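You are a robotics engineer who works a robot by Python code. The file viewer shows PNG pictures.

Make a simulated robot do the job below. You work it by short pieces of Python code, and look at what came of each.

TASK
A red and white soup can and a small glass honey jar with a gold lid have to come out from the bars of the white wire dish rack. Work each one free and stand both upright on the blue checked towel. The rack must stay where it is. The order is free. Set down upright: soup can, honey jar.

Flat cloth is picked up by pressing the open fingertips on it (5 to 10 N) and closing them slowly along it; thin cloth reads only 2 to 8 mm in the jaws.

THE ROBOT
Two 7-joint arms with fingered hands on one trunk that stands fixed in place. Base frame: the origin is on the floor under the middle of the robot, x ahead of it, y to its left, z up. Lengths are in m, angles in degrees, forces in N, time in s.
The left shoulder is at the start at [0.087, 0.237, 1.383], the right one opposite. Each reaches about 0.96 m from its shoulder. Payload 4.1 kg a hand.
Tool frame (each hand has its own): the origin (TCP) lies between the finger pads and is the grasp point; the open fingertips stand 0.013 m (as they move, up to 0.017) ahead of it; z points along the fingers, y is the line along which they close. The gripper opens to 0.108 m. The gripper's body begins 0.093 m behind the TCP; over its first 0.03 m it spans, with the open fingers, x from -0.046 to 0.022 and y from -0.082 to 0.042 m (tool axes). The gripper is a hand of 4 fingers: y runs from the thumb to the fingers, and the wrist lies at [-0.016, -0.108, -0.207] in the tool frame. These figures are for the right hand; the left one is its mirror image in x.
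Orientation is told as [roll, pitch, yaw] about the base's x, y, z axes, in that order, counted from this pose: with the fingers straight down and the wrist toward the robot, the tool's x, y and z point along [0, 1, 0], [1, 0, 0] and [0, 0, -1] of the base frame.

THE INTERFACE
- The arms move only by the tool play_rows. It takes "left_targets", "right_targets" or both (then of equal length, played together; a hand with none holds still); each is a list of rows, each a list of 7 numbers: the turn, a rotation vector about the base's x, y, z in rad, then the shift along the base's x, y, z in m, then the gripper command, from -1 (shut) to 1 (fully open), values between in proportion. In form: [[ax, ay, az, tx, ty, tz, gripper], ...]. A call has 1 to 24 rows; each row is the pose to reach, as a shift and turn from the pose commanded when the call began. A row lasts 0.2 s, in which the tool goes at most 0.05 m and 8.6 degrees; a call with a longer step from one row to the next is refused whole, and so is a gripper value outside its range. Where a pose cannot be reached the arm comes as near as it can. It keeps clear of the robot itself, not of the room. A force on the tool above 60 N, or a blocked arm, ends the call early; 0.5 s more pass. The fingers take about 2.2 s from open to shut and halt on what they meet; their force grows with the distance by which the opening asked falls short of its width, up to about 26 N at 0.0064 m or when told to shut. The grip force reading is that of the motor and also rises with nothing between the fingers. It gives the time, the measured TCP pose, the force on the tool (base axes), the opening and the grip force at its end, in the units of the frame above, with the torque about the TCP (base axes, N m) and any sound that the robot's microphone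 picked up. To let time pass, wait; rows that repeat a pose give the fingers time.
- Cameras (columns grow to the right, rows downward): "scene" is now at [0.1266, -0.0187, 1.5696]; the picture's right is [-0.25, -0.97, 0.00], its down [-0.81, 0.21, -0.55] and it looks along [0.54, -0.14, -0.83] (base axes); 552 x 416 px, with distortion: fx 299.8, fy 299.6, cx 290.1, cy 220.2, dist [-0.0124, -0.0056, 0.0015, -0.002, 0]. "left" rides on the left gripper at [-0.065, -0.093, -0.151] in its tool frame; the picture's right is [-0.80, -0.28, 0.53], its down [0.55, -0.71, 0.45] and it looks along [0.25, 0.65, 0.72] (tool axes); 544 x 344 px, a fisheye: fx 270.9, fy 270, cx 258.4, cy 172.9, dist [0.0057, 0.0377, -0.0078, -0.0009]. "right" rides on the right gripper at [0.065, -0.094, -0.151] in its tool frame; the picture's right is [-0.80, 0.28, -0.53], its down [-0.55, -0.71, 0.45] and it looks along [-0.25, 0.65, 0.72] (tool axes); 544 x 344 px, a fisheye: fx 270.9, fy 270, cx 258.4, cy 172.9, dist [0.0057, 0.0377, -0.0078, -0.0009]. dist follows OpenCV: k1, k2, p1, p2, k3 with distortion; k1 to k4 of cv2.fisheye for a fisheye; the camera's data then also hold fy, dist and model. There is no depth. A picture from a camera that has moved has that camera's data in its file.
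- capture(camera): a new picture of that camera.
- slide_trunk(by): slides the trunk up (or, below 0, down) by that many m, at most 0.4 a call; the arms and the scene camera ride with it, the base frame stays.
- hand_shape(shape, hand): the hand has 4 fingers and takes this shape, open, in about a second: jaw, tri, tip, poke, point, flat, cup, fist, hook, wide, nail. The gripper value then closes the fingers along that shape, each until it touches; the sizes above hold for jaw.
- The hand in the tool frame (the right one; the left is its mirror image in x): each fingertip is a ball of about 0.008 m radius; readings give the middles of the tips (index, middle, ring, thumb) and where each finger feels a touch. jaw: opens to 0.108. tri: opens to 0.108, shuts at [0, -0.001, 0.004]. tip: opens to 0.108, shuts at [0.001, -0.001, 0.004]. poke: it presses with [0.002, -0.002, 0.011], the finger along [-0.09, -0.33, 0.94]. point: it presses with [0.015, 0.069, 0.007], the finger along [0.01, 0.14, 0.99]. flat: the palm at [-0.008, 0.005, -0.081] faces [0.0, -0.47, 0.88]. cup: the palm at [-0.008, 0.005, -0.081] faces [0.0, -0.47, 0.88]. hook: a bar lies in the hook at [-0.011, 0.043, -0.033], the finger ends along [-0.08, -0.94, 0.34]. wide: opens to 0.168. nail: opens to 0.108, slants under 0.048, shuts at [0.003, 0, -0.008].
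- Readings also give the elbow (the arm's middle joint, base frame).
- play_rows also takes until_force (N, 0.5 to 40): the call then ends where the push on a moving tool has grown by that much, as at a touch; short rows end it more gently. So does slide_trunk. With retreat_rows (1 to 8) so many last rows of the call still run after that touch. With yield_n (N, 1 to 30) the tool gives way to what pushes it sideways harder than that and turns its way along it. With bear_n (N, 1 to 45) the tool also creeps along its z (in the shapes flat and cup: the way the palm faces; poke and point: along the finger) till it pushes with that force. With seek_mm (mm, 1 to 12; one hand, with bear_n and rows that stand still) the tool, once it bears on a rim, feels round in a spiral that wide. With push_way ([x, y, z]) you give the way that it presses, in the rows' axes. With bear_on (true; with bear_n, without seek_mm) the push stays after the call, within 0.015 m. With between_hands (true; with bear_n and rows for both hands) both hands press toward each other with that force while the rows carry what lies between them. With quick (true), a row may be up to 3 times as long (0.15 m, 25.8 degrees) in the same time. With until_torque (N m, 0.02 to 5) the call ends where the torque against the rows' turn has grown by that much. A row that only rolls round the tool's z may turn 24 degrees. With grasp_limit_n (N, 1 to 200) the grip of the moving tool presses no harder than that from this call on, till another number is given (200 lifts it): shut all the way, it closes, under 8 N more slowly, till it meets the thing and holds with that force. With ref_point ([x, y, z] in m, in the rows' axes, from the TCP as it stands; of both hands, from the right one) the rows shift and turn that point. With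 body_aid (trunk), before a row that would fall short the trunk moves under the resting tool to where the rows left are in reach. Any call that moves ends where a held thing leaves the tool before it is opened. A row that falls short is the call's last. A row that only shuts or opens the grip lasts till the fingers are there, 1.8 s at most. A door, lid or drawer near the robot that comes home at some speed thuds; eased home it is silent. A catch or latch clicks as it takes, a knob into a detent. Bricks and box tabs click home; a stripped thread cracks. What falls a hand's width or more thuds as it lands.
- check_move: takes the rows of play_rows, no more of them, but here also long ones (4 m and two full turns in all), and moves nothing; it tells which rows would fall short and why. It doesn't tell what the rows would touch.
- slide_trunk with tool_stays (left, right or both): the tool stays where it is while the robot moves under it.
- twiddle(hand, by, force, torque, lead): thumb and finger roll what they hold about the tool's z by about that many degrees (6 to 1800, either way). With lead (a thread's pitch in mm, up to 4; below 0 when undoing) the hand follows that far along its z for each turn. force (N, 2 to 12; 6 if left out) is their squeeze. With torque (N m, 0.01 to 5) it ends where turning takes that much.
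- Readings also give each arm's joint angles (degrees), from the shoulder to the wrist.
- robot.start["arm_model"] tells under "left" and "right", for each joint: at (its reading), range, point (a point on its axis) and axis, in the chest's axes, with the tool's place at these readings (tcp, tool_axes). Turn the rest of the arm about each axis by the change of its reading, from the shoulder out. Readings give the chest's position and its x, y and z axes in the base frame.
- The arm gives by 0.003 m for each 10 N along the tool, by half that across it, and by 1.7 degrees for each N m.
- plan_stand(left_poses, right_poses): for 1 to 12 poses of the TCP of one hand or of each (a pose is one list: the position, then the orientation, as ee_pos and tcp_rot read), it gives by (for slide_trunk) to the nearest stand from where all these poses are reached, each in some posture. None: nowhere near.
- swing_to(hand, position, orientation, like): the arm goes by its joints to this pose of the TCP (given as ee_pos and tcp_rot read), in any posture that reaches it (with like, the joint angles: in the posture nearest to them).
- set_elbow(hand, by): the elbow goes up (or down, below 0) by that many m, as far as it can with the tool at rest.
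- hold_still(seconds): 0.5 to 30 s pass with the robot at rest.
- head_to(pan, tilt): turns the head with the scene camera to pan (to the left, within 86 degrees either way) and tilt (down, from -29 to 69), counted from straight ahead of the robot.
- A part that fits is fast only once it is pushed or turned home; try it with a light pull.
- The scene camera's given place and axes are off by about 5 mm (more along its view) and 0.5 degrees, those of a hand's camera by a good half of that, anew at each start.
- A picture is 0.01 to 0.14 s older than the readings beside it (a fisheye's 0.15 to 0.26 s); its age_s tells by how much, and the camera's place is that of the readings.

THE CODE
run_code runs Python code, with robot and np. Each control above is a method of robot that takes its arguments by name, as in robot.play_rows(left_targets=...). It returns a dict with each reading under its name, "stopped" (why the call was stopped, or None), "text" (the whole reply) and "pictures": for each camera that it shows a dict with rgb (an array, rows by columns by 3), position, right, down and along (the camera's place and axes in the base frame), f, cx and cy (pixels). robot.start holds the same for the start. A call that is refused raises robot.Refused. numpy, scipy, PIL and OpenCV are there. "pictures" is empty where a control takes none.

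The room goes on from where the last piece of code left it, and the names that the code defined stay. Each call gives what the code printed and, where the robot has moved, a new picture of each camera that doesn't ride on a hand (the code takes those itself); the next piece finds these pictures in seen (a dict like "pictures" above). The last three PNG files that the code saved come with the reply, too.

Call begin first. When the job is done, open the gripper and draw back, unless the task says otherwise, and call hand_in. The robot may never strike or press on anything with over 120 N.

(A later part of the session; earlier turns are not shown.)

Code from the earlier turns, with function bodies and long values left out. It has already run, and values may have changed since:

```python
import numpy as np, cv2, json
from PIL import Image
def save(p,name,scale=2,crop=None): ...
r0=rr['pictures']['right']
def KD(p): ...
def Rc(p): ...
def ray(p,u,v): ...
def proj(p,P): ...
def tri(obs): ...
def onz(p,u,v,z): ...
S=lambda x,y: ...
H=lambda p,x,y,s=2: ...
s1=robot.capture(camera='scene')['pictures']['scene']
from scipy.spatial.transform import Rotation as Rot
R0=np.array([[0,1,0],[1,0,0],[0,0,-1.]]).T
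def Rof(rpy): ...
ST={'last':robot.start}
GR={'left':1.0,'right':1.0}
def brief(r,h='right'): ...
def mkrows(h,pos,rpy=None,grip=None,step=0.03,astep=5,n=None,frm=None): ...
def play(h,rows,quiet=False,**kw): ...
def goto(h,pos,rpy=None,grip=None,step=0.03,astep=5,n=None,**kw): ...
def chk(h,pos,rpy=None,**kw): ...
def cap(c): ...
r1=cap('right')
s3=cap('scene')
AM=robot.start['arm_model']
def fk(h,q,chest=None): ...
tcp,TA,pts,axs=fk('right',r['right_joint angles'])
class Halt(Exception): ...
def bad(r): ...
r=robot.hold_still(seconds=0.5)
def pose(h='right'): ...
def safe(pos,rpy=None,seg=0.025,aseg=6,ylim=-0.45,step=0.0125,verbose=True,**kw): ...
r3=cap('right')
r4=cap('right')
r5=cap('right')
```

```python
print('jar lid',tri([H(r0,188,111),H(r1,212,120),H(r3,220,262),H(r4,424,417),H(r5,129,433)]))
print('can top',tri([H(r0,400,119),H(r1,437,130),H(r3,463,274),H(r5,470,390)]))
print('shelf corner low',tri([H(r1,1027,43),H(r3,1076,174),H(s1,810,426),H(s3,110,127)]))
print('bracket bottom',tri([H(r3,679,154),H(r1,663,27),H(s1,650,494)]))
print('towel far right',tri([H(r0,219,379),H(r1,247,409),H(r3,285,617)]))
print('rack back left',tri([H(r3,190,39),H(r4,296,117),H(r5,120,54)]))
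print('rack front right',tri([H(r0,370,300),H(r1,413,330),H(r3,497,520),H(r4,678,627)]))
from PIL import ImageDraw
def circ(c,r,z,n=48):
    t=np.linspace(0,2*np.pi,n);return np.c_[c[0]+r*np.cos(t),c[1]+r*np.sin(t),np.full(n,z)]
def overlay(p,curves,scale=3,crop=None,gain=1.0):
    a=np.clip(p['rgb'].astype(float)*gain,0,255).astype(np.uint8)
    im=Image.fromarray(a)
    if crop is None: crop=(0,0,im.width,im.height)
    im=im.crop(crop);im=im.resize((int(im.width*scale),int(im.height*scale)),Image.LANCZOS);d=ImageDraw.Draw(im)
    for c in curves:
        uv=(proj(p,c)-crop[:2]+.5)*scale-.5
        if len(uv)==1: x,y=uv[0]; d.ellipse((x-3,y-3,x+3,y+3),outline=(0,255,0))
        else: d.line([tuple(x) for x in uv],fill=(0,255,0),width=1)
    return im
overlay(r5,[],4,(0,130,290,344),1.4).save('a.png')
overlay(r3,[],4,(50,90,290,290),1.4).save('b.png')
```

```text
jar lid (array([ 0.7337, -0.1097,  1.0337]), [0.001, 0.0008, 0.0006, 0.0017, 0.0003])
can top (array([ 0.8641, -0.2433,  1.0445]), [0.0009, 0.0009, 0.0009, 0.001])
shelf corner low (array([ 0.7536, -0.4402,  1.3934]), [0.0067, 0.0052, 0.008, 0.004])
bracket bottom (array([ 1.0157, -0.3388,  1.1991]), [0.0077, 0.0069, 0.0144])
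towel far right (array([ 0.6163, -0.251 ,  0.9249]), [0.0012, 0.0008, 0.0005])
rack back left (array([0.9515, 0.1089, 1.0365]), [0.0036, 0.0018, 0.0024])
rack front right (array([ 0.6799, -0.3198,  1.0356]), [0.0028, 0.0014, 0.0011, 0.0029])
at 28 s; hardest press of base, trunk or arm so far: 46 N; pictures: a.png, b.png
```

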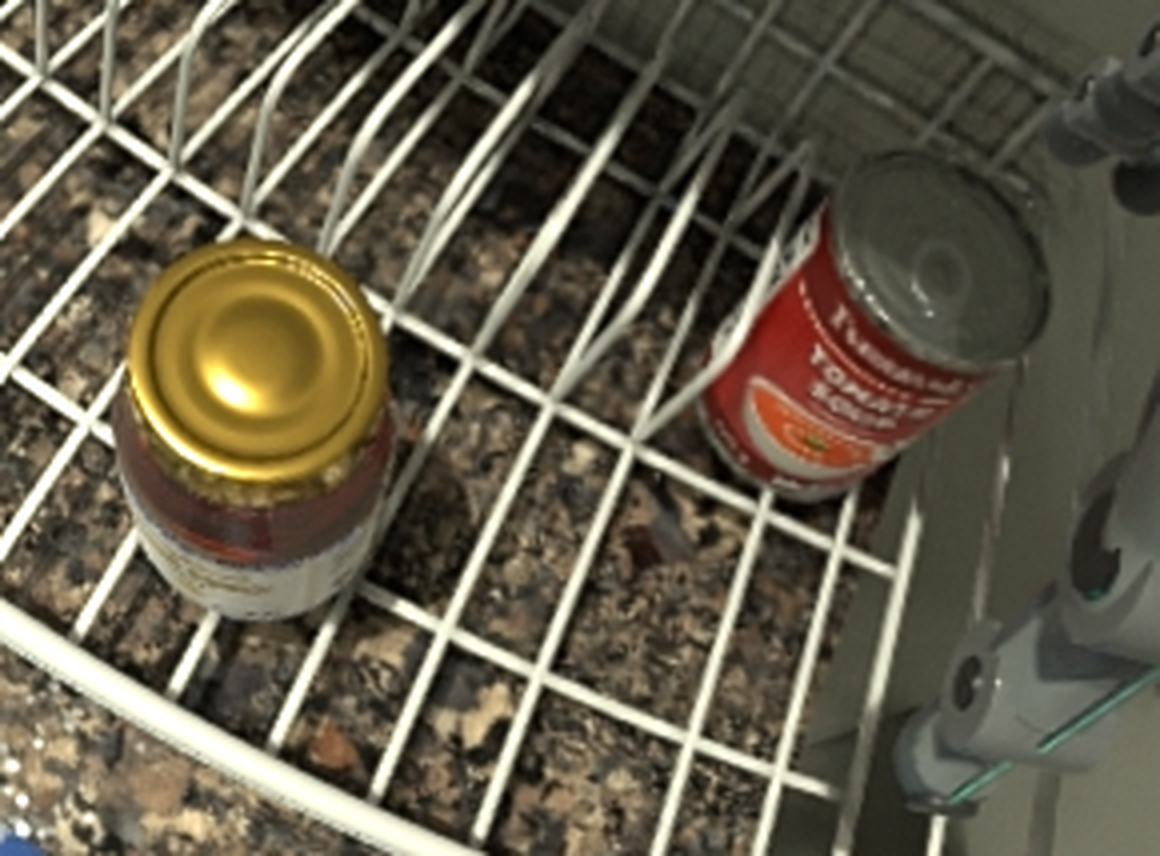

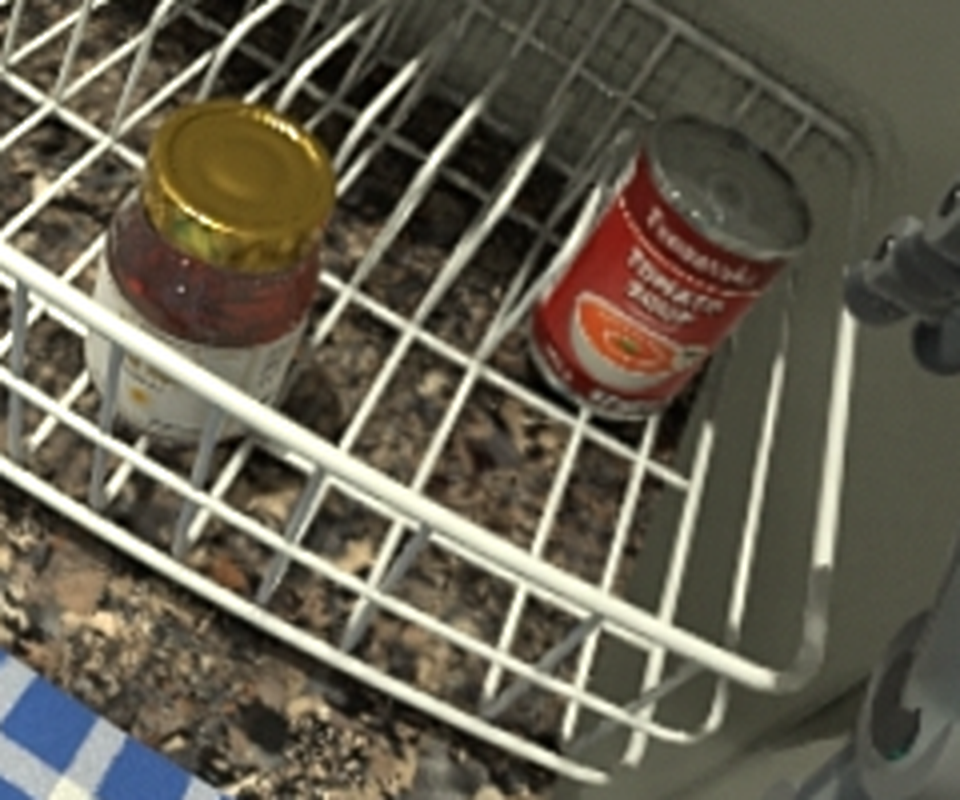

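```python
J=np.array([0.7337,-0.1097,1.0337]);C=np.array([0.8641,-0.2433,1.0445])
# radius from rim points
for nm,c,pts in [('lid',J,[(128,360),(250,238),(388,350),(262,480)]),('can',C,[(830,235),(910,152),(1051,280),(970,370)])]:
    print(nm,[round(float(np.linalg.norm(onz(r5,(x+.5)/4-.5,130+(y+.5)/4-.5,c[2])[:2]-c[:2])),4) for x,y in pts])
A=lambda x,y:(r5,(x+.5)/4-.5,130+(y+.5)/4-.5)
B=lambda x,y:(r3,50+(x+.5)/4-.5,90+(y+.5)/4-.5)
print('floor cross',tri([A(634,441),B(478,366)]),tri([A(553,401),B(411,330)]),tri([A(762,510),B(580,428)]),tri([A(838,548),B(643,462)]),tri([A(898,574),B(692,487)]))
curves=[circ(J,0.027,J[2]),circ(J,0.031,0.943),circ(J,0.031,1.0),circ(C,0.033,C[2]),circ(C,0.033,0.943)]
overlay(r5,curves,4,(0,130,290,344),1.4).save('a.png')
overlay(r3,curves,4,(50,90,290,290),1.4).save('b.png')
overlay(r4,curves,4,(120,130,360,340),1.4).save('c.png')
for z in (1.025,1.035):
  print(z)
  print('front rim r3',[onz(*B(*q),z) for q in [(20,268),(230,402),(420,510),(600,603)]])
  print('front rim r4',[onz(*H(r4,*q),z) for q in [(80,340),(200,418),(300,472),(440,543)]])
  print('front rim r5',[onz(*A(*q),z) for q in [(10,620),(200,730),(400,830)]])
  print('right rim r3',[onz(*B(*q),z) for q in [(822,560),(835,450),(848,320)]])
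  print('right rim r1',[onz(*H(r1,*q),z) for q in [(432,305),(465,235),(492,182)]])
  print('back rim r5',[onz(*H(r5,*q),z) for q in [(180,86),(300,158),(410,230),(500,283)]])
```

```text
lid [0.0283, 0.0268, 0.0294, 0.0299]
can [0.0372, 0.0381, 0.0406, 0.0369]
floor cross (array([ 0.8226, -0.2007,  0.931 ]), [0.0001, 0.0001]) (array([ 0.8191, -0.1699,  0.9306]), [0.0005, 0.0005]) (array([ 0.8252, -0.2511,  0.9304]), [0.0, 0.0]) (array([ 0.8254, -0.2812,  0.933 ]), [0.0002, 0.0002]) (array([ 0.8268, -0.3051,  0.9345]), [0.0, 0.0])
1.025
front rim r3 [array([ 0.6637, -0.0861,  1.025 ]), array([ 0.6683, -0.1527,  1.025 ]), array([ 0.6729, -0.2087,  1.025 ]), array([ 0.6774, -0.2624,  1.025 ])]
front rim r4 [array([0.6503, 0.0635, 1.025 ]), array([ 0.655 , -0.0086,  1.025 ]), array([ 0.6604, -0.0636,  1.025 ]), array([ 0.6651, -0.1445,  1.025 ])]
front rim r5 [array([ 0.6581, -0.1009,  1.025 ]), array([ 0.662 , -0.1432,  1.025 ]), array([ 0.665 , -0.1858,  1.025 ])]
right rim r3 [array([ 0.7367, -0.3256,  1.025 ]), array([ 0.7884, -0.322 ,  1.025 ]), array([ 0.865 , -0.3156,  1.025 ])]
right rim r1 [array([ 0.7169, -0.3226,  1.025 ]), array([ 0.7969, -0.316 ,  1.025 ]), array([ 0.8774, -0.3103,  1.025 ])]
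back rim r5 [array([0.9738, 0.0617, 1.025 ]), array([ 0.9855, -0.0553,  1.025 ]), array([ 0.9909, -0.1582,  1.025 ]), array([ 1.0037, -0.2413,  1.025 ])]
1.035
front rim r3 [array([ 0.6566, -0.0913,  1.035 ]), array([ 0.661 , -0.1549,  1.035 ]), array([ 0.6654, -0.2085,  1.035 ]), array([ 0.6697, -0.2598,  1.035 ])]
front rim r4 [array([0.6441, 0.0584, 1.035 ]), array([ 0.6486, -0.0105,  1.035 ]), array([ 0.6538, -0.0631,  1.035 ]), array([ 0.6583, -0.1405,  1.035 ])]
front rim r5 [array([ 0.6574, -0.104 ,  1.035 ]), array([ 0.6611, -0.1444,  1.035 ]), array([ 0.664 , -0.1852,  1.035 ])]
right rim r3 [array([ 0.7264, -0.3202,  1.035 ]), array([ 0.7758, -0.3168,  1.035 ]), array([ 0.8491, -0.3107,  1.035 ])]
right rim r1 [array([ 0.7086, -0.3216,  1.035 ]), array([ 0.7858, -0.3152,  1.035 ]), array([ 0.8635, -0.3097,  1.035 ])]
back rim r5 [array([0.9597, 0.0518, 1.035 ]), array([ 0.9709, -0.0602,  1.035 ]), array([ 0.9761, -0.1588,  1.035 ]), array([ 0.9884, -0.2383,  1.035 ])]
at 28 s; hardest press of base, trunk or arm so far: 46 N; pictures: a.png, b.png, c.png
```

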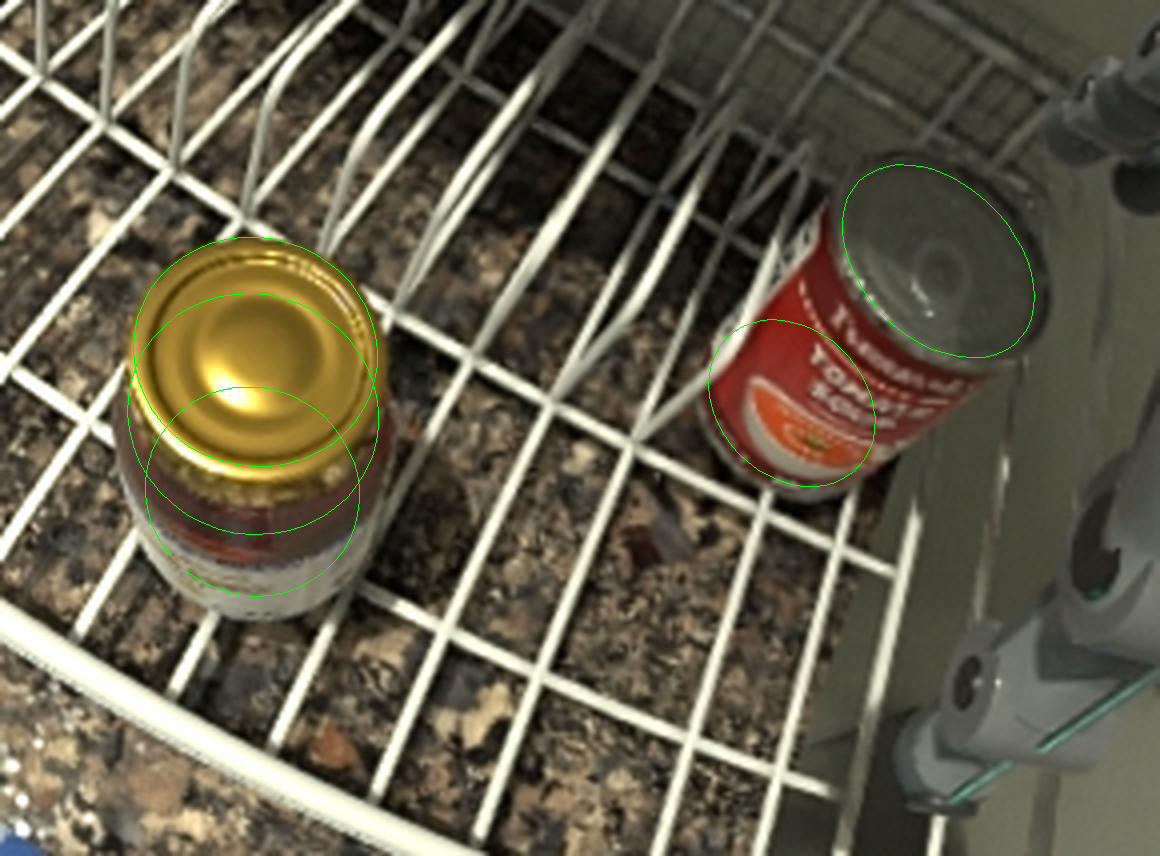

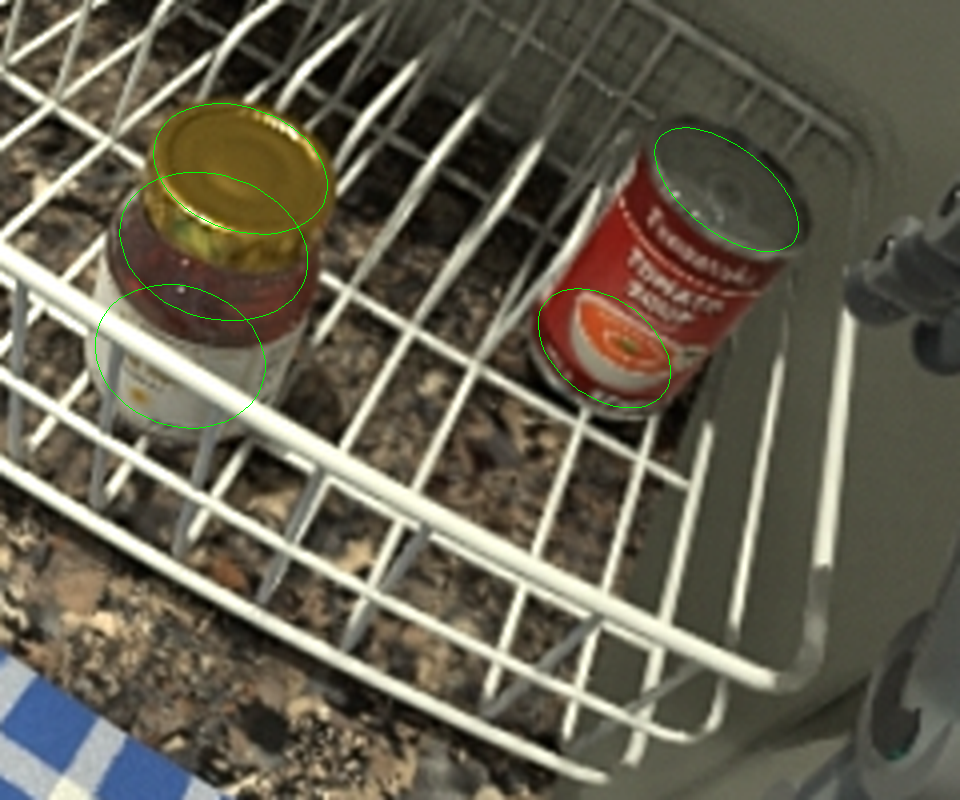

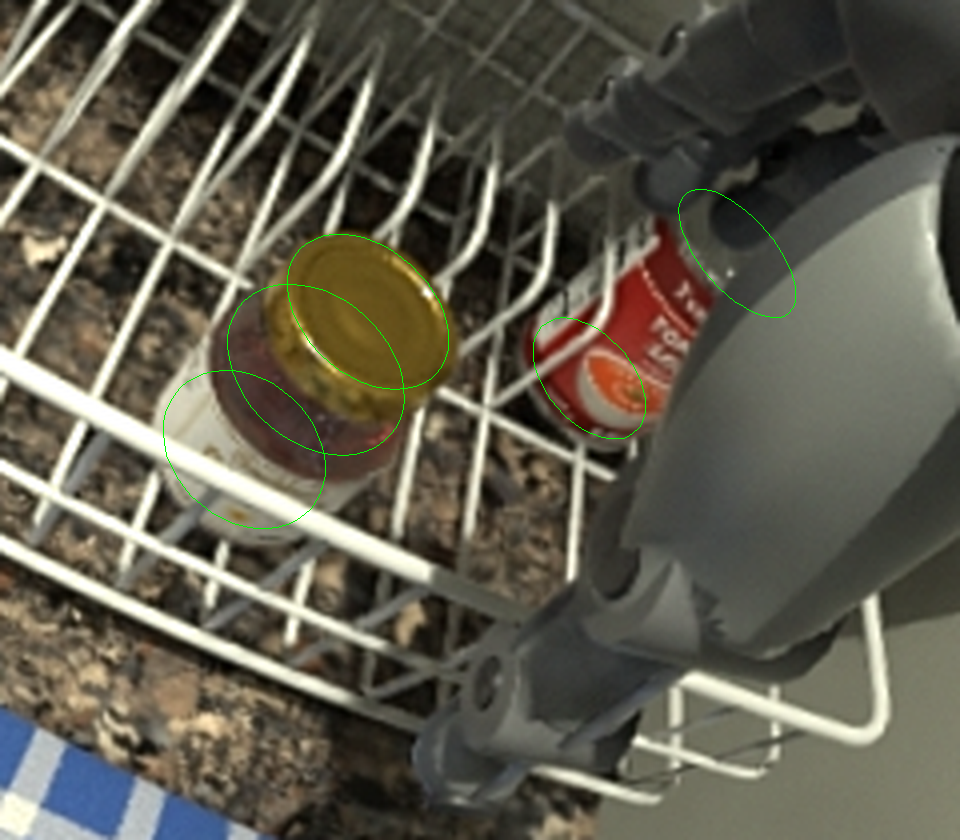

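```python
def arm_curves(q,chest=None,h='right',off=(0.04,0.125),rad=0.045):
    tcp,TA,pts,axs=fk(h,q,chest)
    cs=[pts[[1,3,5,6]],np.array([pts[6],tcp])]
    a=axs[5];u=np.cross(a,[0,0,1]);u/=np.linalg.norm(u);v=np.cross(a,u);t=np.linspace(0,2*np.pi,40)
    for o in off: cs.append(pts[5]+a*o+rad*(np.outer(np.cos(t),u)+np.outer(np.sin(t),v)))
    cs.append(np.array([pts[5]-0.05*a,pts[5]+0.15*a]))
    return cs
s5=cap('scene')
q=ST['last']['right_joint angles']; print(q); tcp,TA,pts,axs=fk('right',q); print(pts.round(3),axs.round(2))
overlay(s5,arm_curves(q),4,(230,60,430,260),1.5).save('a.png')
q3=[22.7, 45.3, -5.0, 131.2, 40.3, -103.4, 37.3]
overlay(s3,arm_curves(q3),4,(70,60,270,260),1.5).save('b.png')
overlay(s1,arm_curves(robot.start['right_joint angles']),4,(380,220,552,400),1.5).save('c.png')
```

```text
[39.5, 24.1, -17.3, 98.4, 14.9, -84.2, 29.7]
[[ 0.07  -0.165  1.374]
 [ 0.084 -0.237  1.378]
 [ 0.156 -0.276  1.298]
 [ 0.349 -0.353  1.126]
 [ 0.442 -0.309  1.166]
 [ 0.612 -0.254  1.316]
 [ 0.653 -0.254  1.279]] [[ 0.   -0.96  0.3 ]
 [-0.77 -0.19 -0.61]
 [ 0.63 -0.34 -0.7 ]
 [ 0.16 -0.82  0.55]
 [ 0.66  0.5   0.56]
 [ 0.34 -0.87  0.37]
 [ 0.73 -0.   -0.68]]
at 28 s; hardest press of base, trunk or arm so far: 46 N; pictures: a.png, b.png, c.png
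```

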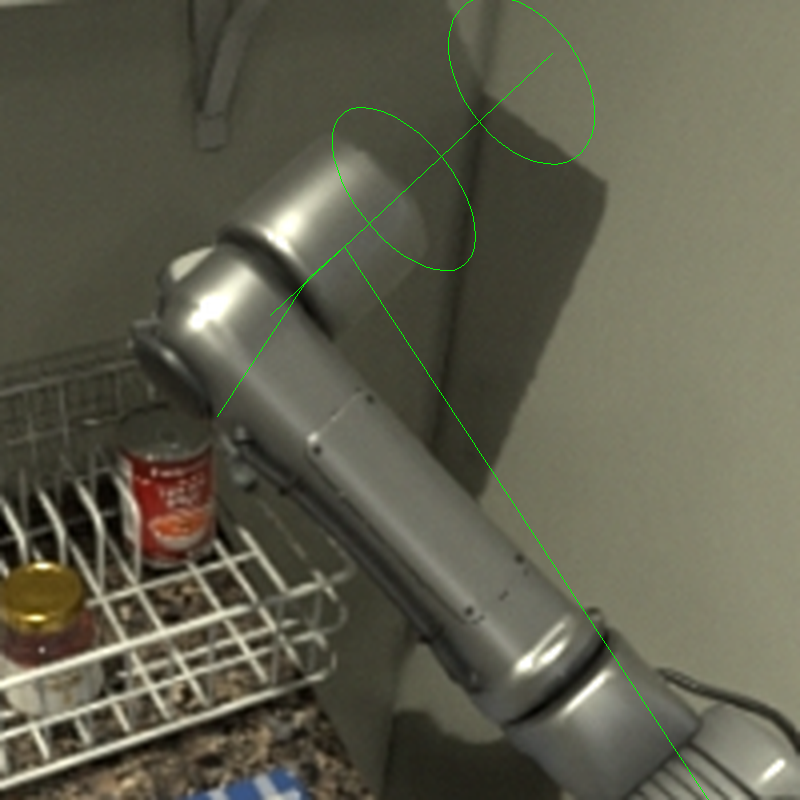

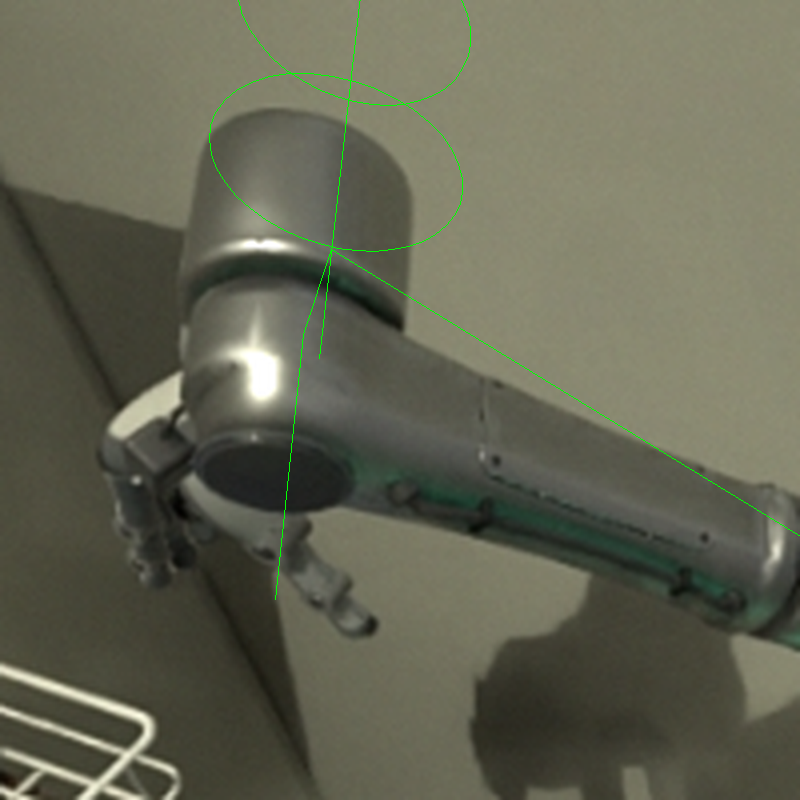

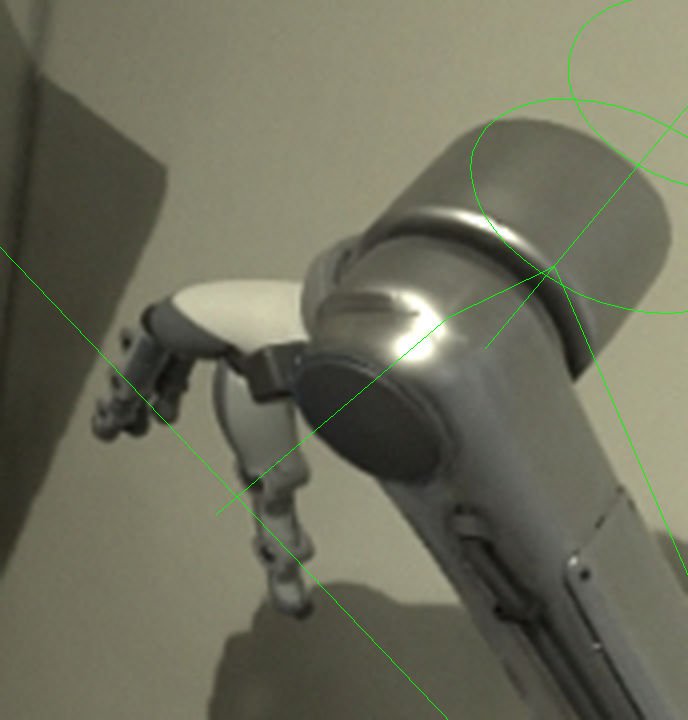

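```python
GR['right']=0.65
safe([0.734,-0.103,1.075],[0,0,0],seg=0.04)
r=robot.hold_still(seconds=0.6); ST['last']=r; print(r['right_fingertips'],r['right_grip_width'])
def tips(r=None,h='right'):
    r=r or ST['last'];return np.array(r[h+'_ee_pos'])+np.array(r[h+'_fingertips'])@Rof(r[h+'_tcp_rot']).T
r6=cap('right')
curvesJ=[circ(J,0.0285,J[2]),circ(J,0.036,0.935),circ(J,0.036,0.995)]
print(tips().round(4))
overlay(r6,curvesJ+[t[None] for t in tips()],2.5,None,1.4).save('a.png')
s6=cap('scene'); overlay(s6,curvesJ+[t[None] for t in tips()],5,(160,100,340,280),1.5).save('b.png')
l6=cap('left'); overlay(l6,curvesJ+[t[None] for t in tips()],4,(340,0,544,220),1.4).save('c.png')
```

```text
1 [0.7546, -0.2037, 1.1138] [-0.2, -7.3, 0.1] elbow [0.3509, -0.3326, 1.124] [40.2, 21.1, -19.7, 97.5, 13.1, -86.7, 31.8]
2 [0.747, -0.1711, 1.1033] [0.0, -5.2, 0.1] elbow [0.3582, -0.3122, 1.1226] [41.0, 18.6, -22.5, 96.5, 12.0, -88.5, 34.5]
3 [0.742, -0.1365, 1.0889] [0.0, -2.8, 0.1] elbow [0.363, -0.2919, 1.1174] [42.0, 15.5, -24.6, 94.2, 10.7, -89.9, 36.3]
4 [0.733, -0.103, 1.0748] [-0.2, 0.3, 0.0] elbow [0.3628, -0.2684, 1.1191] [43.2, 12.3, -26.6, 91.5, 9.9, -92.0, 38.0]
right t 32.3 stop None pos [0.733, -0.103, 1.0748] rot [-0.2, 0.3, 0.0] F [-0.5, 0.4, -0.5] T [-0.02, -0.02, -0.01] w 0.0886 gf 0.1
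   hardest press of base, trunk or arm so far: 46 N
   stops so far: 2
[[0.0088, 0.0517, 0.0042], [-0.0102, 0.0524, 0.0047], [-0.0276, 0.0532, -0.0002], [-0.006, -0.053, 0.0034]] 0.0886
[[ 0.7846 -0.0943  1.0702]
 [ 0.7853 -0.1133  1.0698]
 [ 0.7861 -0.1307  1.0747]
 [ 0.6799 -0.1091  1.0716]]
at 33 s; hardest press of base, trunk or arm so far: 46 N; pictures: scene, a.png, b.png, c.png
```

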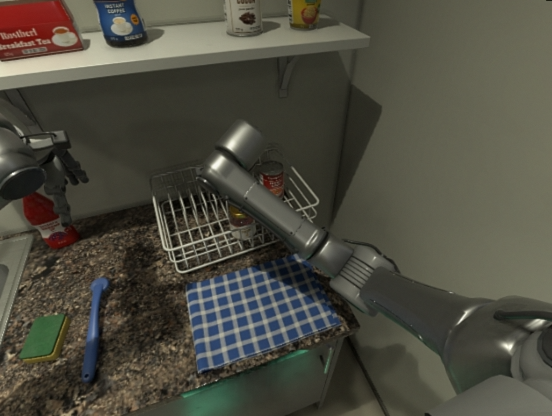

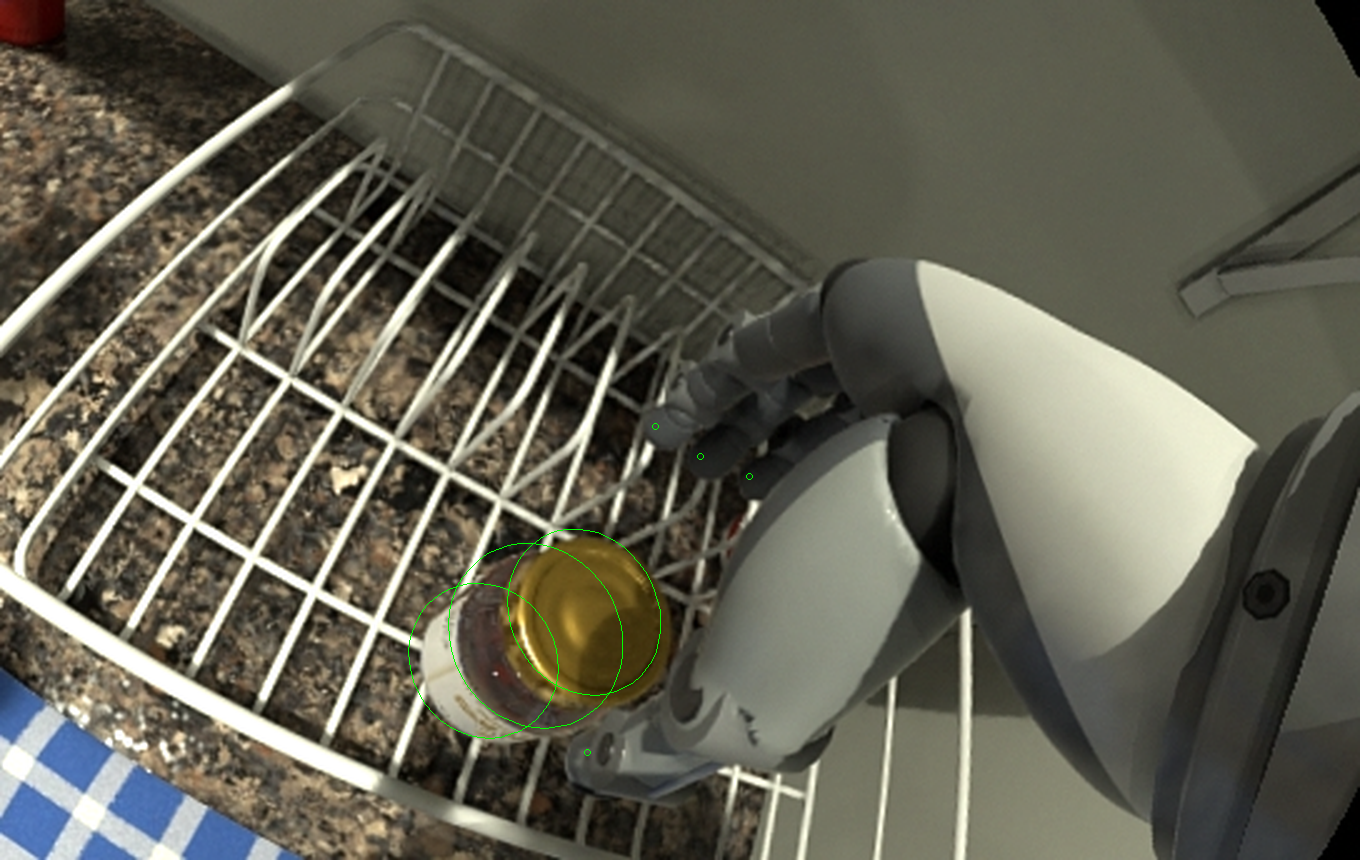

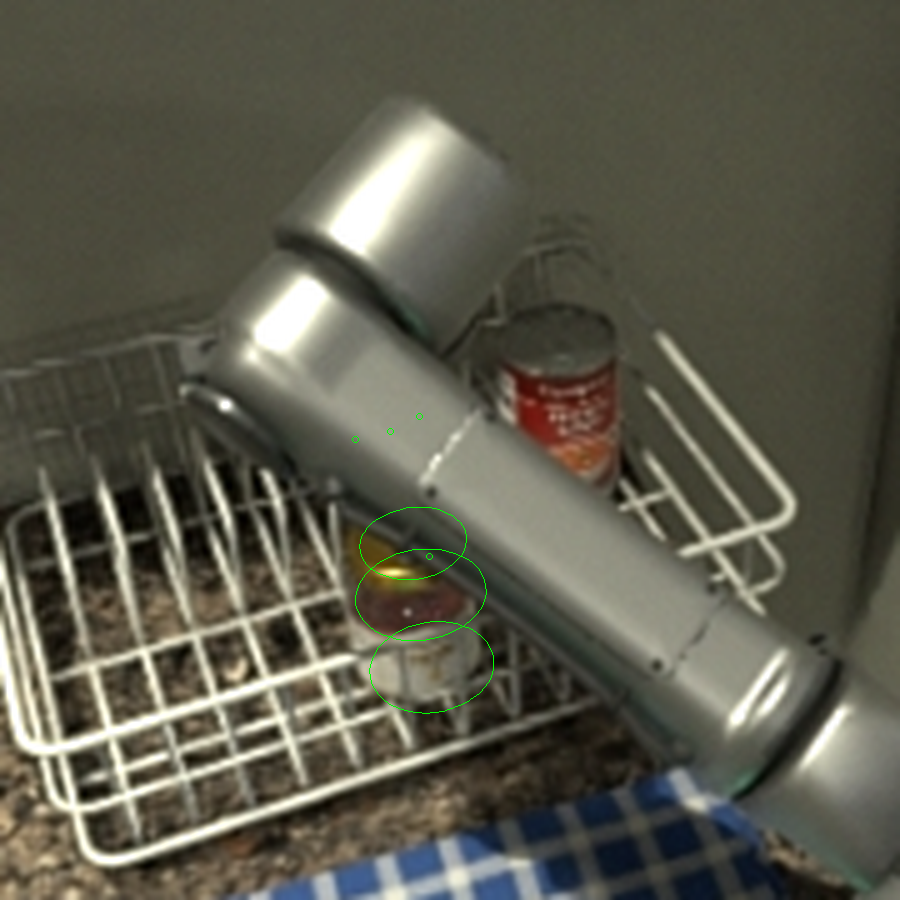

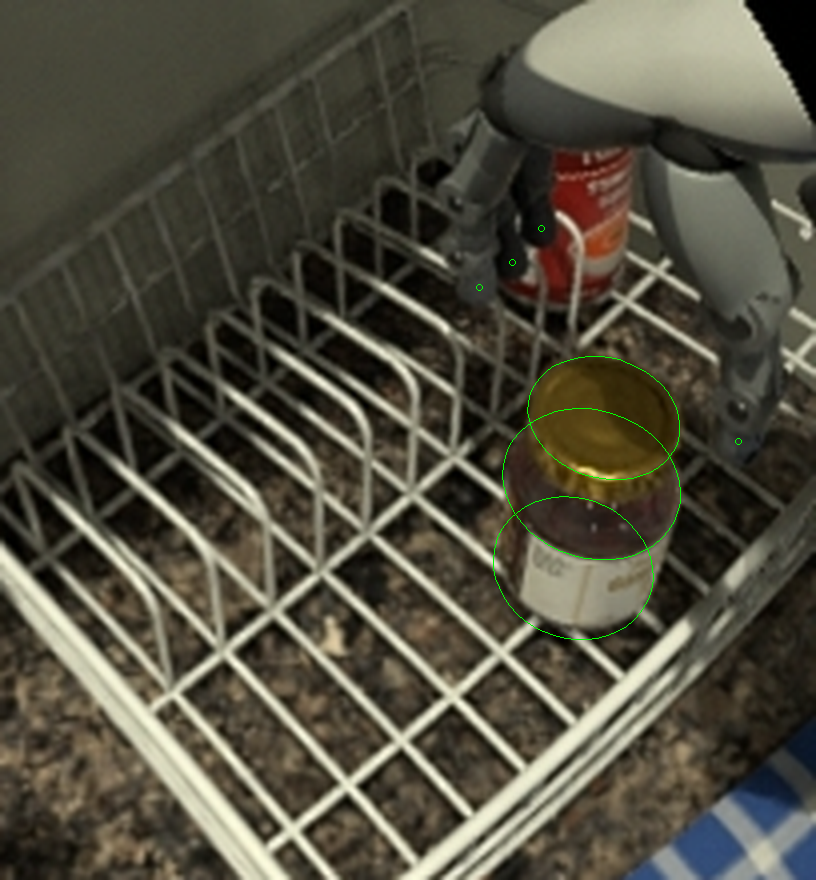

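```python
r=goto('right',[0.7365,-0.1035,1.025],[0,0,0],step=0.005,until_force=3)
if bad(r): raise Halt()
r=goto('right',[0.7365,-0.1035,0.992],[0,0,0],step=0.004,until_force=3)
print(r['right_elbow'])
r=robot.hold_still(seconds=0.6); ST['last']=r; brief(r)
def views(curves,lc=(340,0,544,220),rc=(100,120,400,344)):
    global pr,pl
    pr=cap('right');pl=cap('left');cv=curves+[t[None] for t in tips()]
    overlay(pr,cv,3,rc,1.4).save('a.png'); overlay(pl,cv,4,lc,1.4).save('b.png')
views([])
```

```text
right t 35.3 stop None pos [0.737, -0.1039, 1.023] rot [0.2, 0.3, 0.1] F [-0.3, -0.4, -0.4] T [0.02, 0.0, -0.01] w 0.0886 gf 0.1
   hardest press of base, trunk or arm so far: 46 N
   stops so far: 2
right t 37.3 stop None pos [0.7356, -0.1028, 0.9938] rot [-0.2, -0.2, 0.1] F [-0.6, 0.0, 0.6] T [0.0, 0.01, 0.02] w 0.0886 gf 0.1
   hardest press of base, trunk or arm so far: 46 N
   stops so far: 2
[0.3349, -0.267, 1.0959]
right t 37.9 stop None pos [0.7355, -0.1029, 0.994] rot [-0.2, -0.2, 0.0] F [0.0, 0.1, -0.6] T [-0.01, 0.03, 0.0] w 0.0886 gf 0.1
   hardest press of base, trunk or arm so far: 46 N
   stops so far: 2
at 38 s; hardest press of base, trunk or arm so far: 46 N; pictures: scene, a.png, b.png
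```

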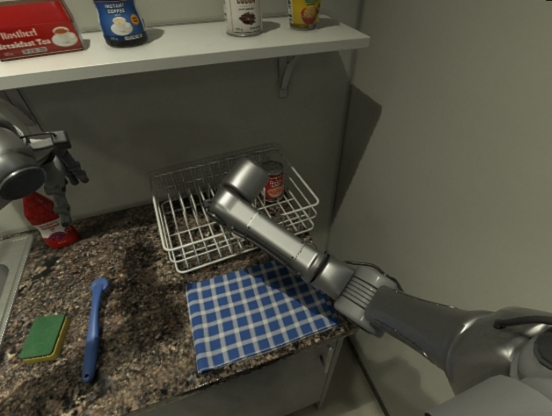

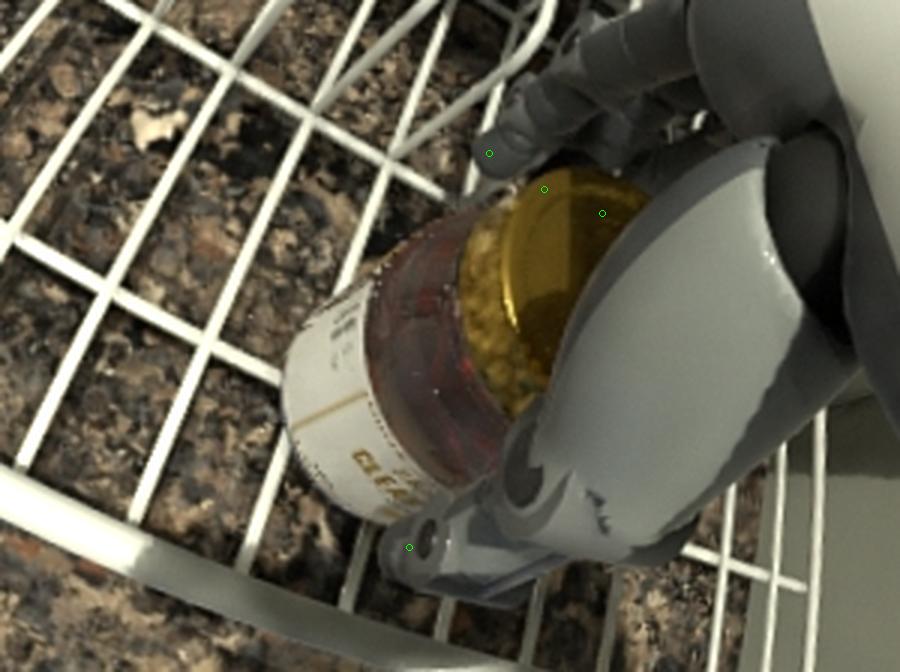

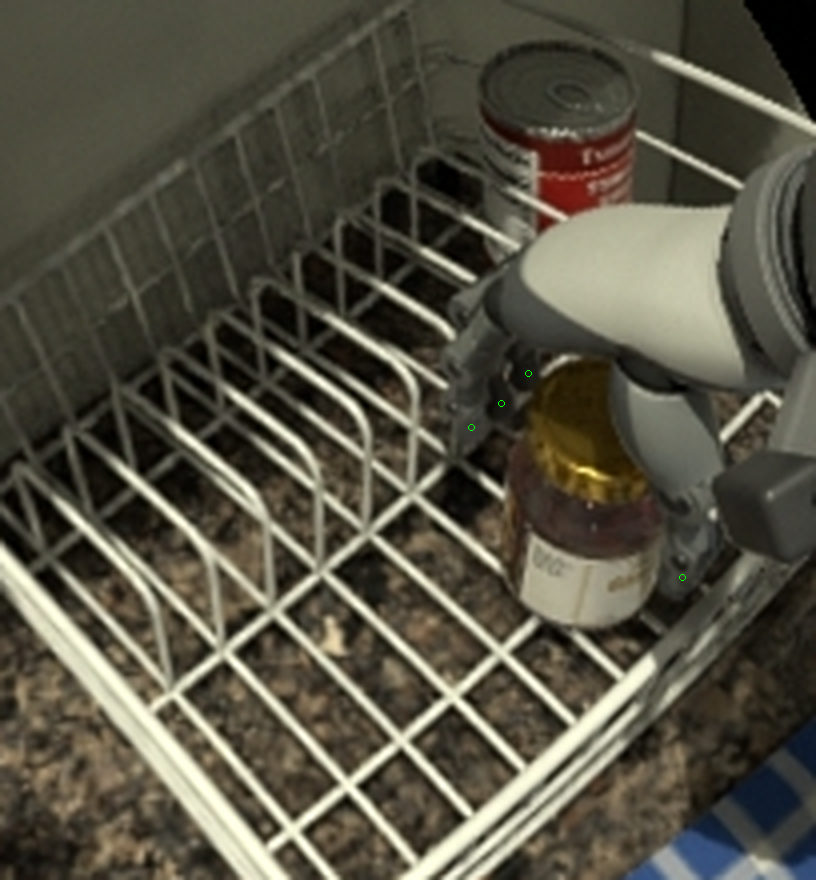

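```python
r=goto('right',[0.7338,-0.1035,0.989],[0,0,0],step=0.003,until_force=3)
if bad(r): raise Halt()
z=[0]*6
r=play('right',[z+[g] for g in (0.55,0.45,0.38)],grasp_limit_n=18)
r=play('right',[z+[g] for g in (0.3,0.2,0.1,-0.2,-1,-1)],grasp_limit_n=18)
r=robot.hold_still(seconds=0.6); ST['last']=r; print(r['text'])
views([])
```

```text
right t 38.7 stop None pos [0.7348, -0.1035, 0.9876] rot [-0.2, -0.2, 0.0] F [-1.0, 0.2, -0.4] T [-0.01, 0.0, 0.0] w 0.0886 gf 0.0
   hardest press of base, trunk or arm so far: 46 N
   stops so far: 2
right t 40.0 stop None pos [0.7349, -0.1037, 0.9878] rot [-0.2, -0.2, 0.0] F [1.0, -0.7, 0.1] T [-0.02, 0.04, 0.0] w 0.0781 gf 0.0
   hardest press of base, trunk or arm so far: 46 N
   stops so far: 2
right t 42.5 stop None pos [0.735, -0.1035, 0.9875] rot [-0.2, -0.3, 0.0] F [-0.4, 0.6, 0.9] T [0.0, -0.09, 0.01] w 0.0588 gf 17.4
   right_touch: [[0.0068, 0.0323, 0.0037], [-0.0095, 0.0363, 0.0036], [-0.0235, 0.0323, -0.0004], [-0.005, -0.0326, 0.0031]]
   hardest press of base, trunk or arm so far: 46 N
   stops so far: 2
clock: 43.1
left_ee_pos: [0.6649, 0.1983, 1.2156]
left_tcp_rot: [0.0, 0.2, 0.1]
left_wrist_force: [-0.2, 0.4, 0.7]
left_mean force: [-0.34, 0.27, -0.19]
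left_ft_torque: [0.02, -0.02, 0.01]
left_grip_width: 0.1079
left_gripper_force: 0.1
left_shape: jaw
left_fingertips: [[-0.0086, 0.0609, 0.0036], [0.0102, 0.0619, 0.004], [0.0282, 0.0613, -0.0002], [0.0078, -0.0603, 0.0013]]
left_joint angles: [52.5, 45.2, -35.0, 118.2, 42.8, -100.6, 58.7]
left_elbow: [0.3765, 0.4483, 1.2471]
right_ee_pos: [0.7351, -0.1038, 0.9874]
right_tcp_rot: [-0.2, -0.3, 0.0]
right_wrist_force: [0.4, -0.8, -0.7]
right_mean force: [0.32, 0.24, -0.26]
right_ft_torque: [-0.03, -0.06, -0.02]
right_grip_width: 0.0585
right_gripper_force: 17.9
right_shape: jaw
right_fingertips: [[0.0095, 0.0366, 0.0042], [-0.0089, 0.0407, 0.0038], [-0.028, 0.0368, -0.0006], [-0.0035, -0.0383, 0.0029]]
right_touch: [[0.007, 0.0329, 0.0034], [-0.0075, 0.0348, 0.0038], [-0.0239, 0.0322, 0.0003], [-0.005, -0.0328, 0.003]]
right_joint angles: [37.6, 11.8, -30.2, 85.1, 6.5, -80.0, 39.7]
right_elbow: [0.3341, -0.2733, 1.0934]
trunk travel left (down, up): [-0.88, 0.06]
chest position: [0.0075, 0.0013, 1.3741]
chest axes: [[1.0, 0.0, -0.0047], [0.0, 1.0, -0.0007], [0.0047, 0.0007, 1.0]]
head pan, tilt: [-20.0, 45.1]
hardest press of base, trunk or arm so far: 46 N
stops so far: 2
at 43 s; hardest press of base, trunk or arm so far: 46 N; pictures: scene, a.png, b.png
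```

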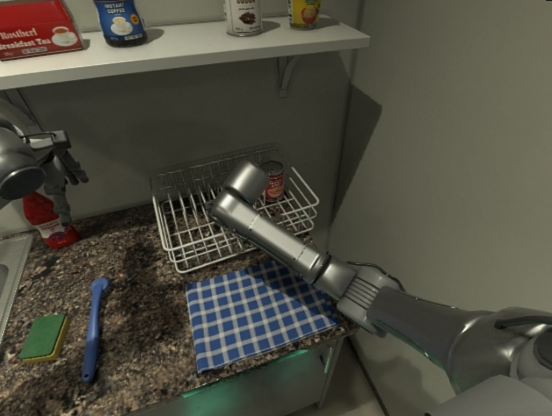

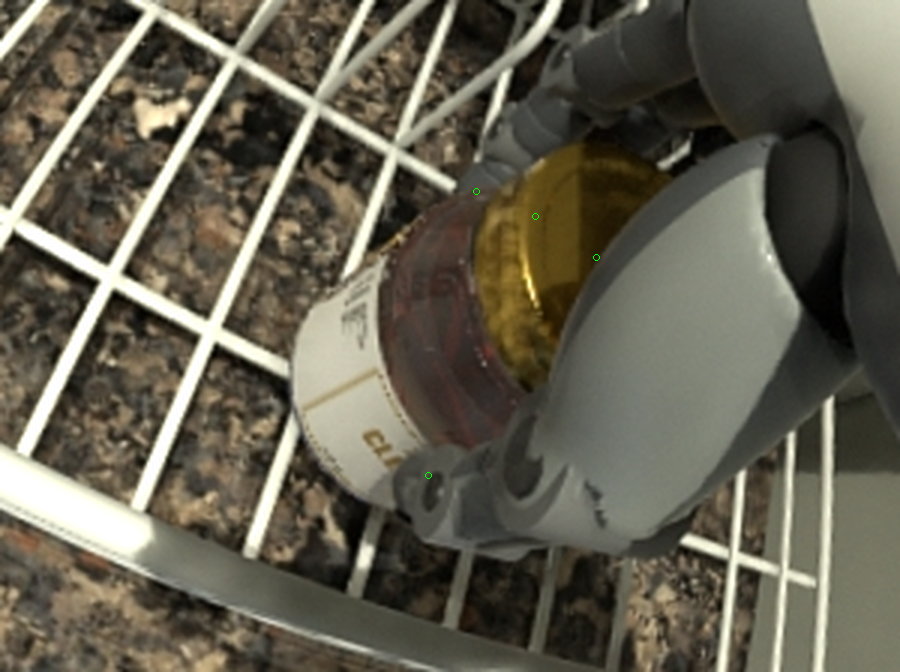

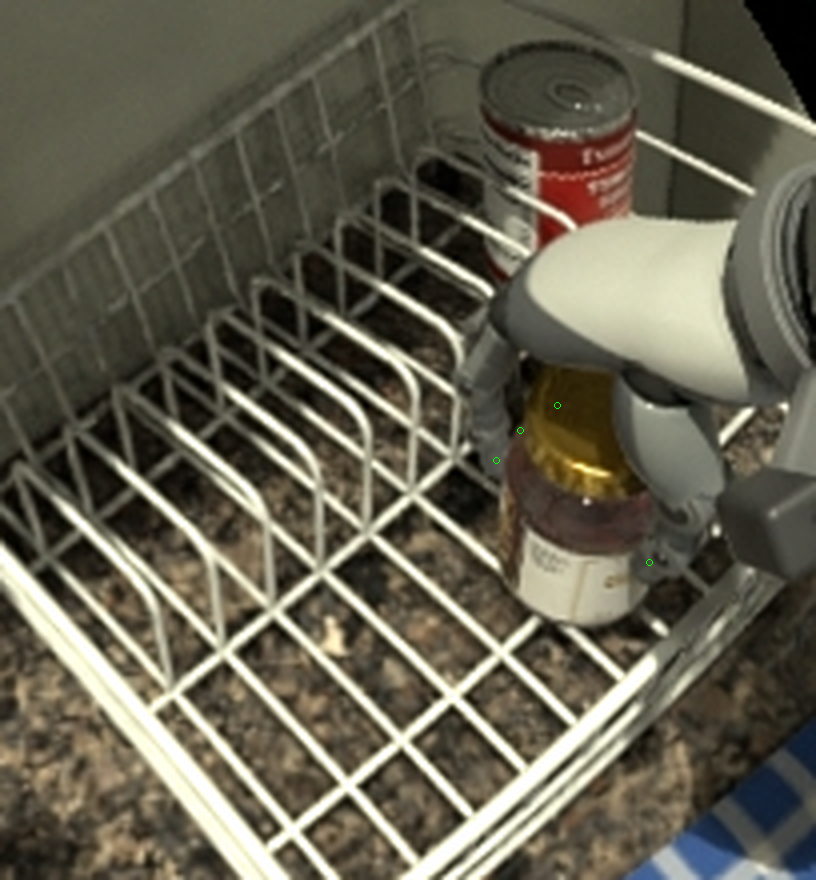

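```python
Zg_jar=pose()[0][2]
p,a=pose()
r=goto('right',p+[0,0,0.02],a,step=0.003,until_force=8)
r=robot.hold_still(seconds=0.8); ST['last']=r; brief(r); print(r['right_mean force'])
views([])
```

```text
right t 45.0 stop None pos [0.7337, -0.1047, 1.0086] rot [-0.2, -0.2, 0.0] F [0.7, -0.8, -4.5] T [0.05, 0.02, -0.02] w 0.0581 gf 17.5
   right_touch: [[0.0076, 0.0303, 0.0045], [-0.0077, 0.0343, 0.0043], [-0.023, 0.0318, -0.0006], [-0.0046, -0.032, 0.0033]]
   hardest press of base, trunk or arm so far: 46 N
   stops so far: 2
right t 45.8 stop None pos [0.7338, -0.1046, 1.0084] rot [-0.2, -0.1, 0.0] F [-1.0, 0.4, -6.3] T [0.03, -0.01, 0.0] w 0.0581 gf 18.0
   right_touch: [[0.0079, 0.0306, 0.0032], [-0.0083, 0.0352, 0.0047], [-0.0223, 0.0327, -0.0002], [-0.0055, -0.0324, 0.0037]]
   hardest press of base, trunk or arm so far: 46 N
   stops so far: 2
[-0.11, -0.01, -5.43]
at 46 s; hardest press of base, trunk or arm so far: 46 N; pictures: scene, a.png, b.png
```

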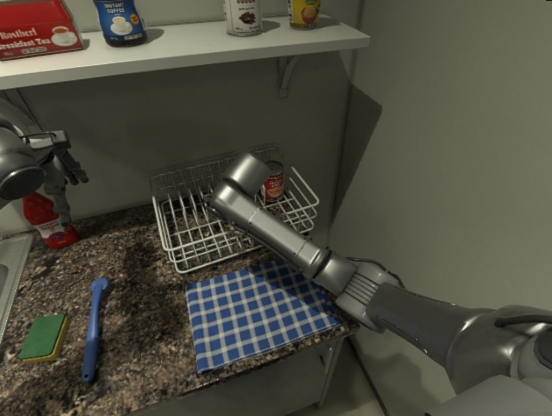

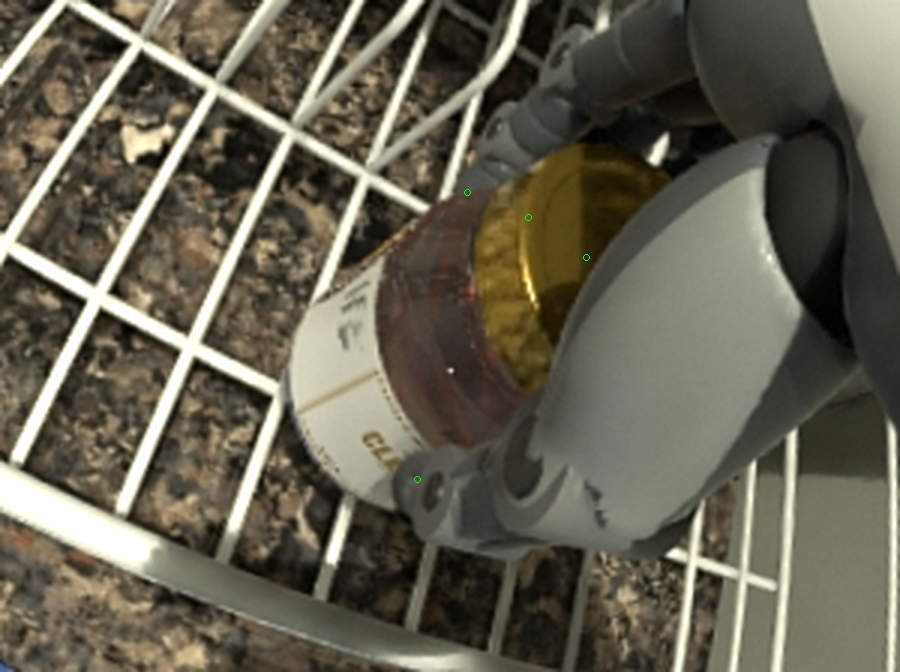

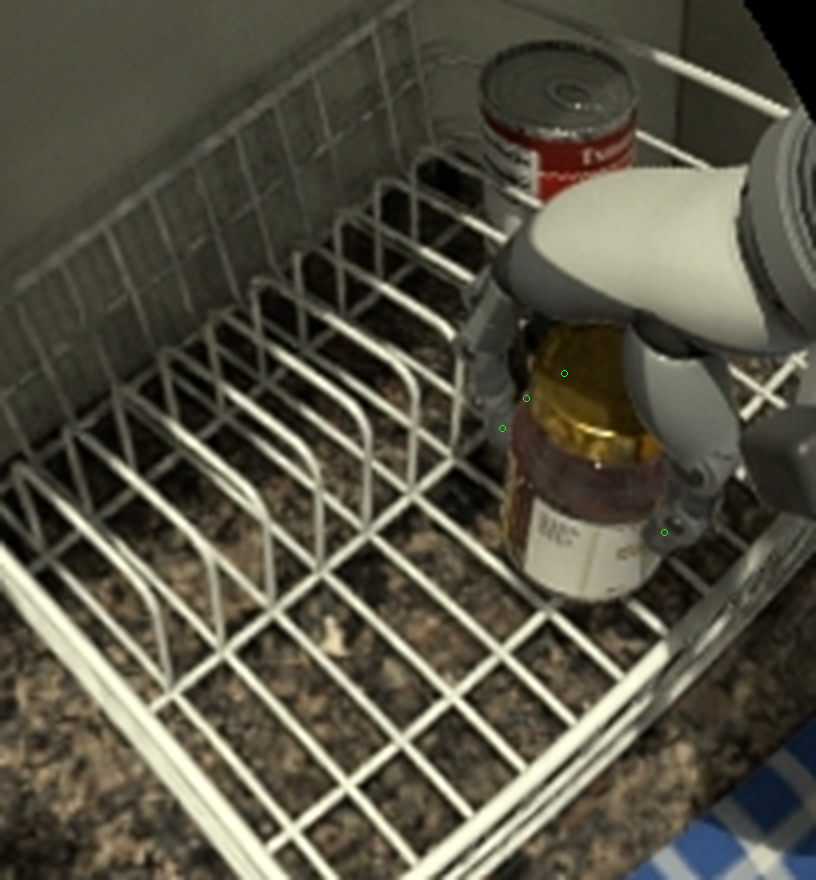

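```python
r=goto('right',[0.734,-0.104,1.07],[0,0,0],step=0.005,until_force=4,grasp_limit_n=22)
if bad(r): raise Halt()
r=goto('right',[0.734,-0.104,1.128],[0,0,0],step=0.005,until_force=4)
r=robot.hold_still(seconds=0.6); ST['last']=r; brief(r); print(r['right_mean force'],r['right_elbow'])
views([])
```

```text
right t 48.9 stop None pos [0.7345, -0.1042, 1.0699] rot [-0.1, -0.2, 0.1] F [0.3, 0.3, -5.4] T [0.06, 0.02, 0.0] w 0.0563 gf 22.5
   right_touch: [[0.0064, 0.0306, 0.0035], [-0.0095, 0.0347, 0.0045], [-0.0241, 0.032, 0.0004], [-0.005, -0.0332, 0.003]]
   hardest press of base, trunk or arm so far: 46 N
   stops so far: 2
right t 51.8 stop None pos [0.7358, -0.1044, 1.1284] rot [0.2, 0.1, 0.0] F [0.2, -0.3, -5.8] T [0.04, -0.01, 0.01] w 0.0565 gf 22.0
   right_touch: [[0.0073, 0.0314, 0.0038], [-0.0069, 0.0353, 0.0033], [-0.0234, 0.0317, -0.0001], [-0.0047, -0.0338, 0.0027]]
   hardest press of base, trunk or arm so far: 46 N
   stops so far: 2
right t 52.4 stop None pos [0.7355, -0.1046, 1.1282] rot [0.4, 0.2, -0.6] F [0.7, -0.2, -4.7] T [0.04, 0.01, -0.01] w 0.0565 gf 22.0
   right_touch: [[0.0065, 0.0311, 0.0038], [-0.0084, 0.0345, 0.0048], [-0.0232, 0.0317, 0.0001], [-0.0054, -0.033, 0.0028]]
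   hardest press of base, trunk or arm so far: 46 N
   stops so far: 2
[0.38, 0.15, -5.25] [0.3871, -0.2632, 1.1387]
at 52 s; hardest press of base, trunk or arm so far: 46 N; pictures: scene, a.png, b.png
```

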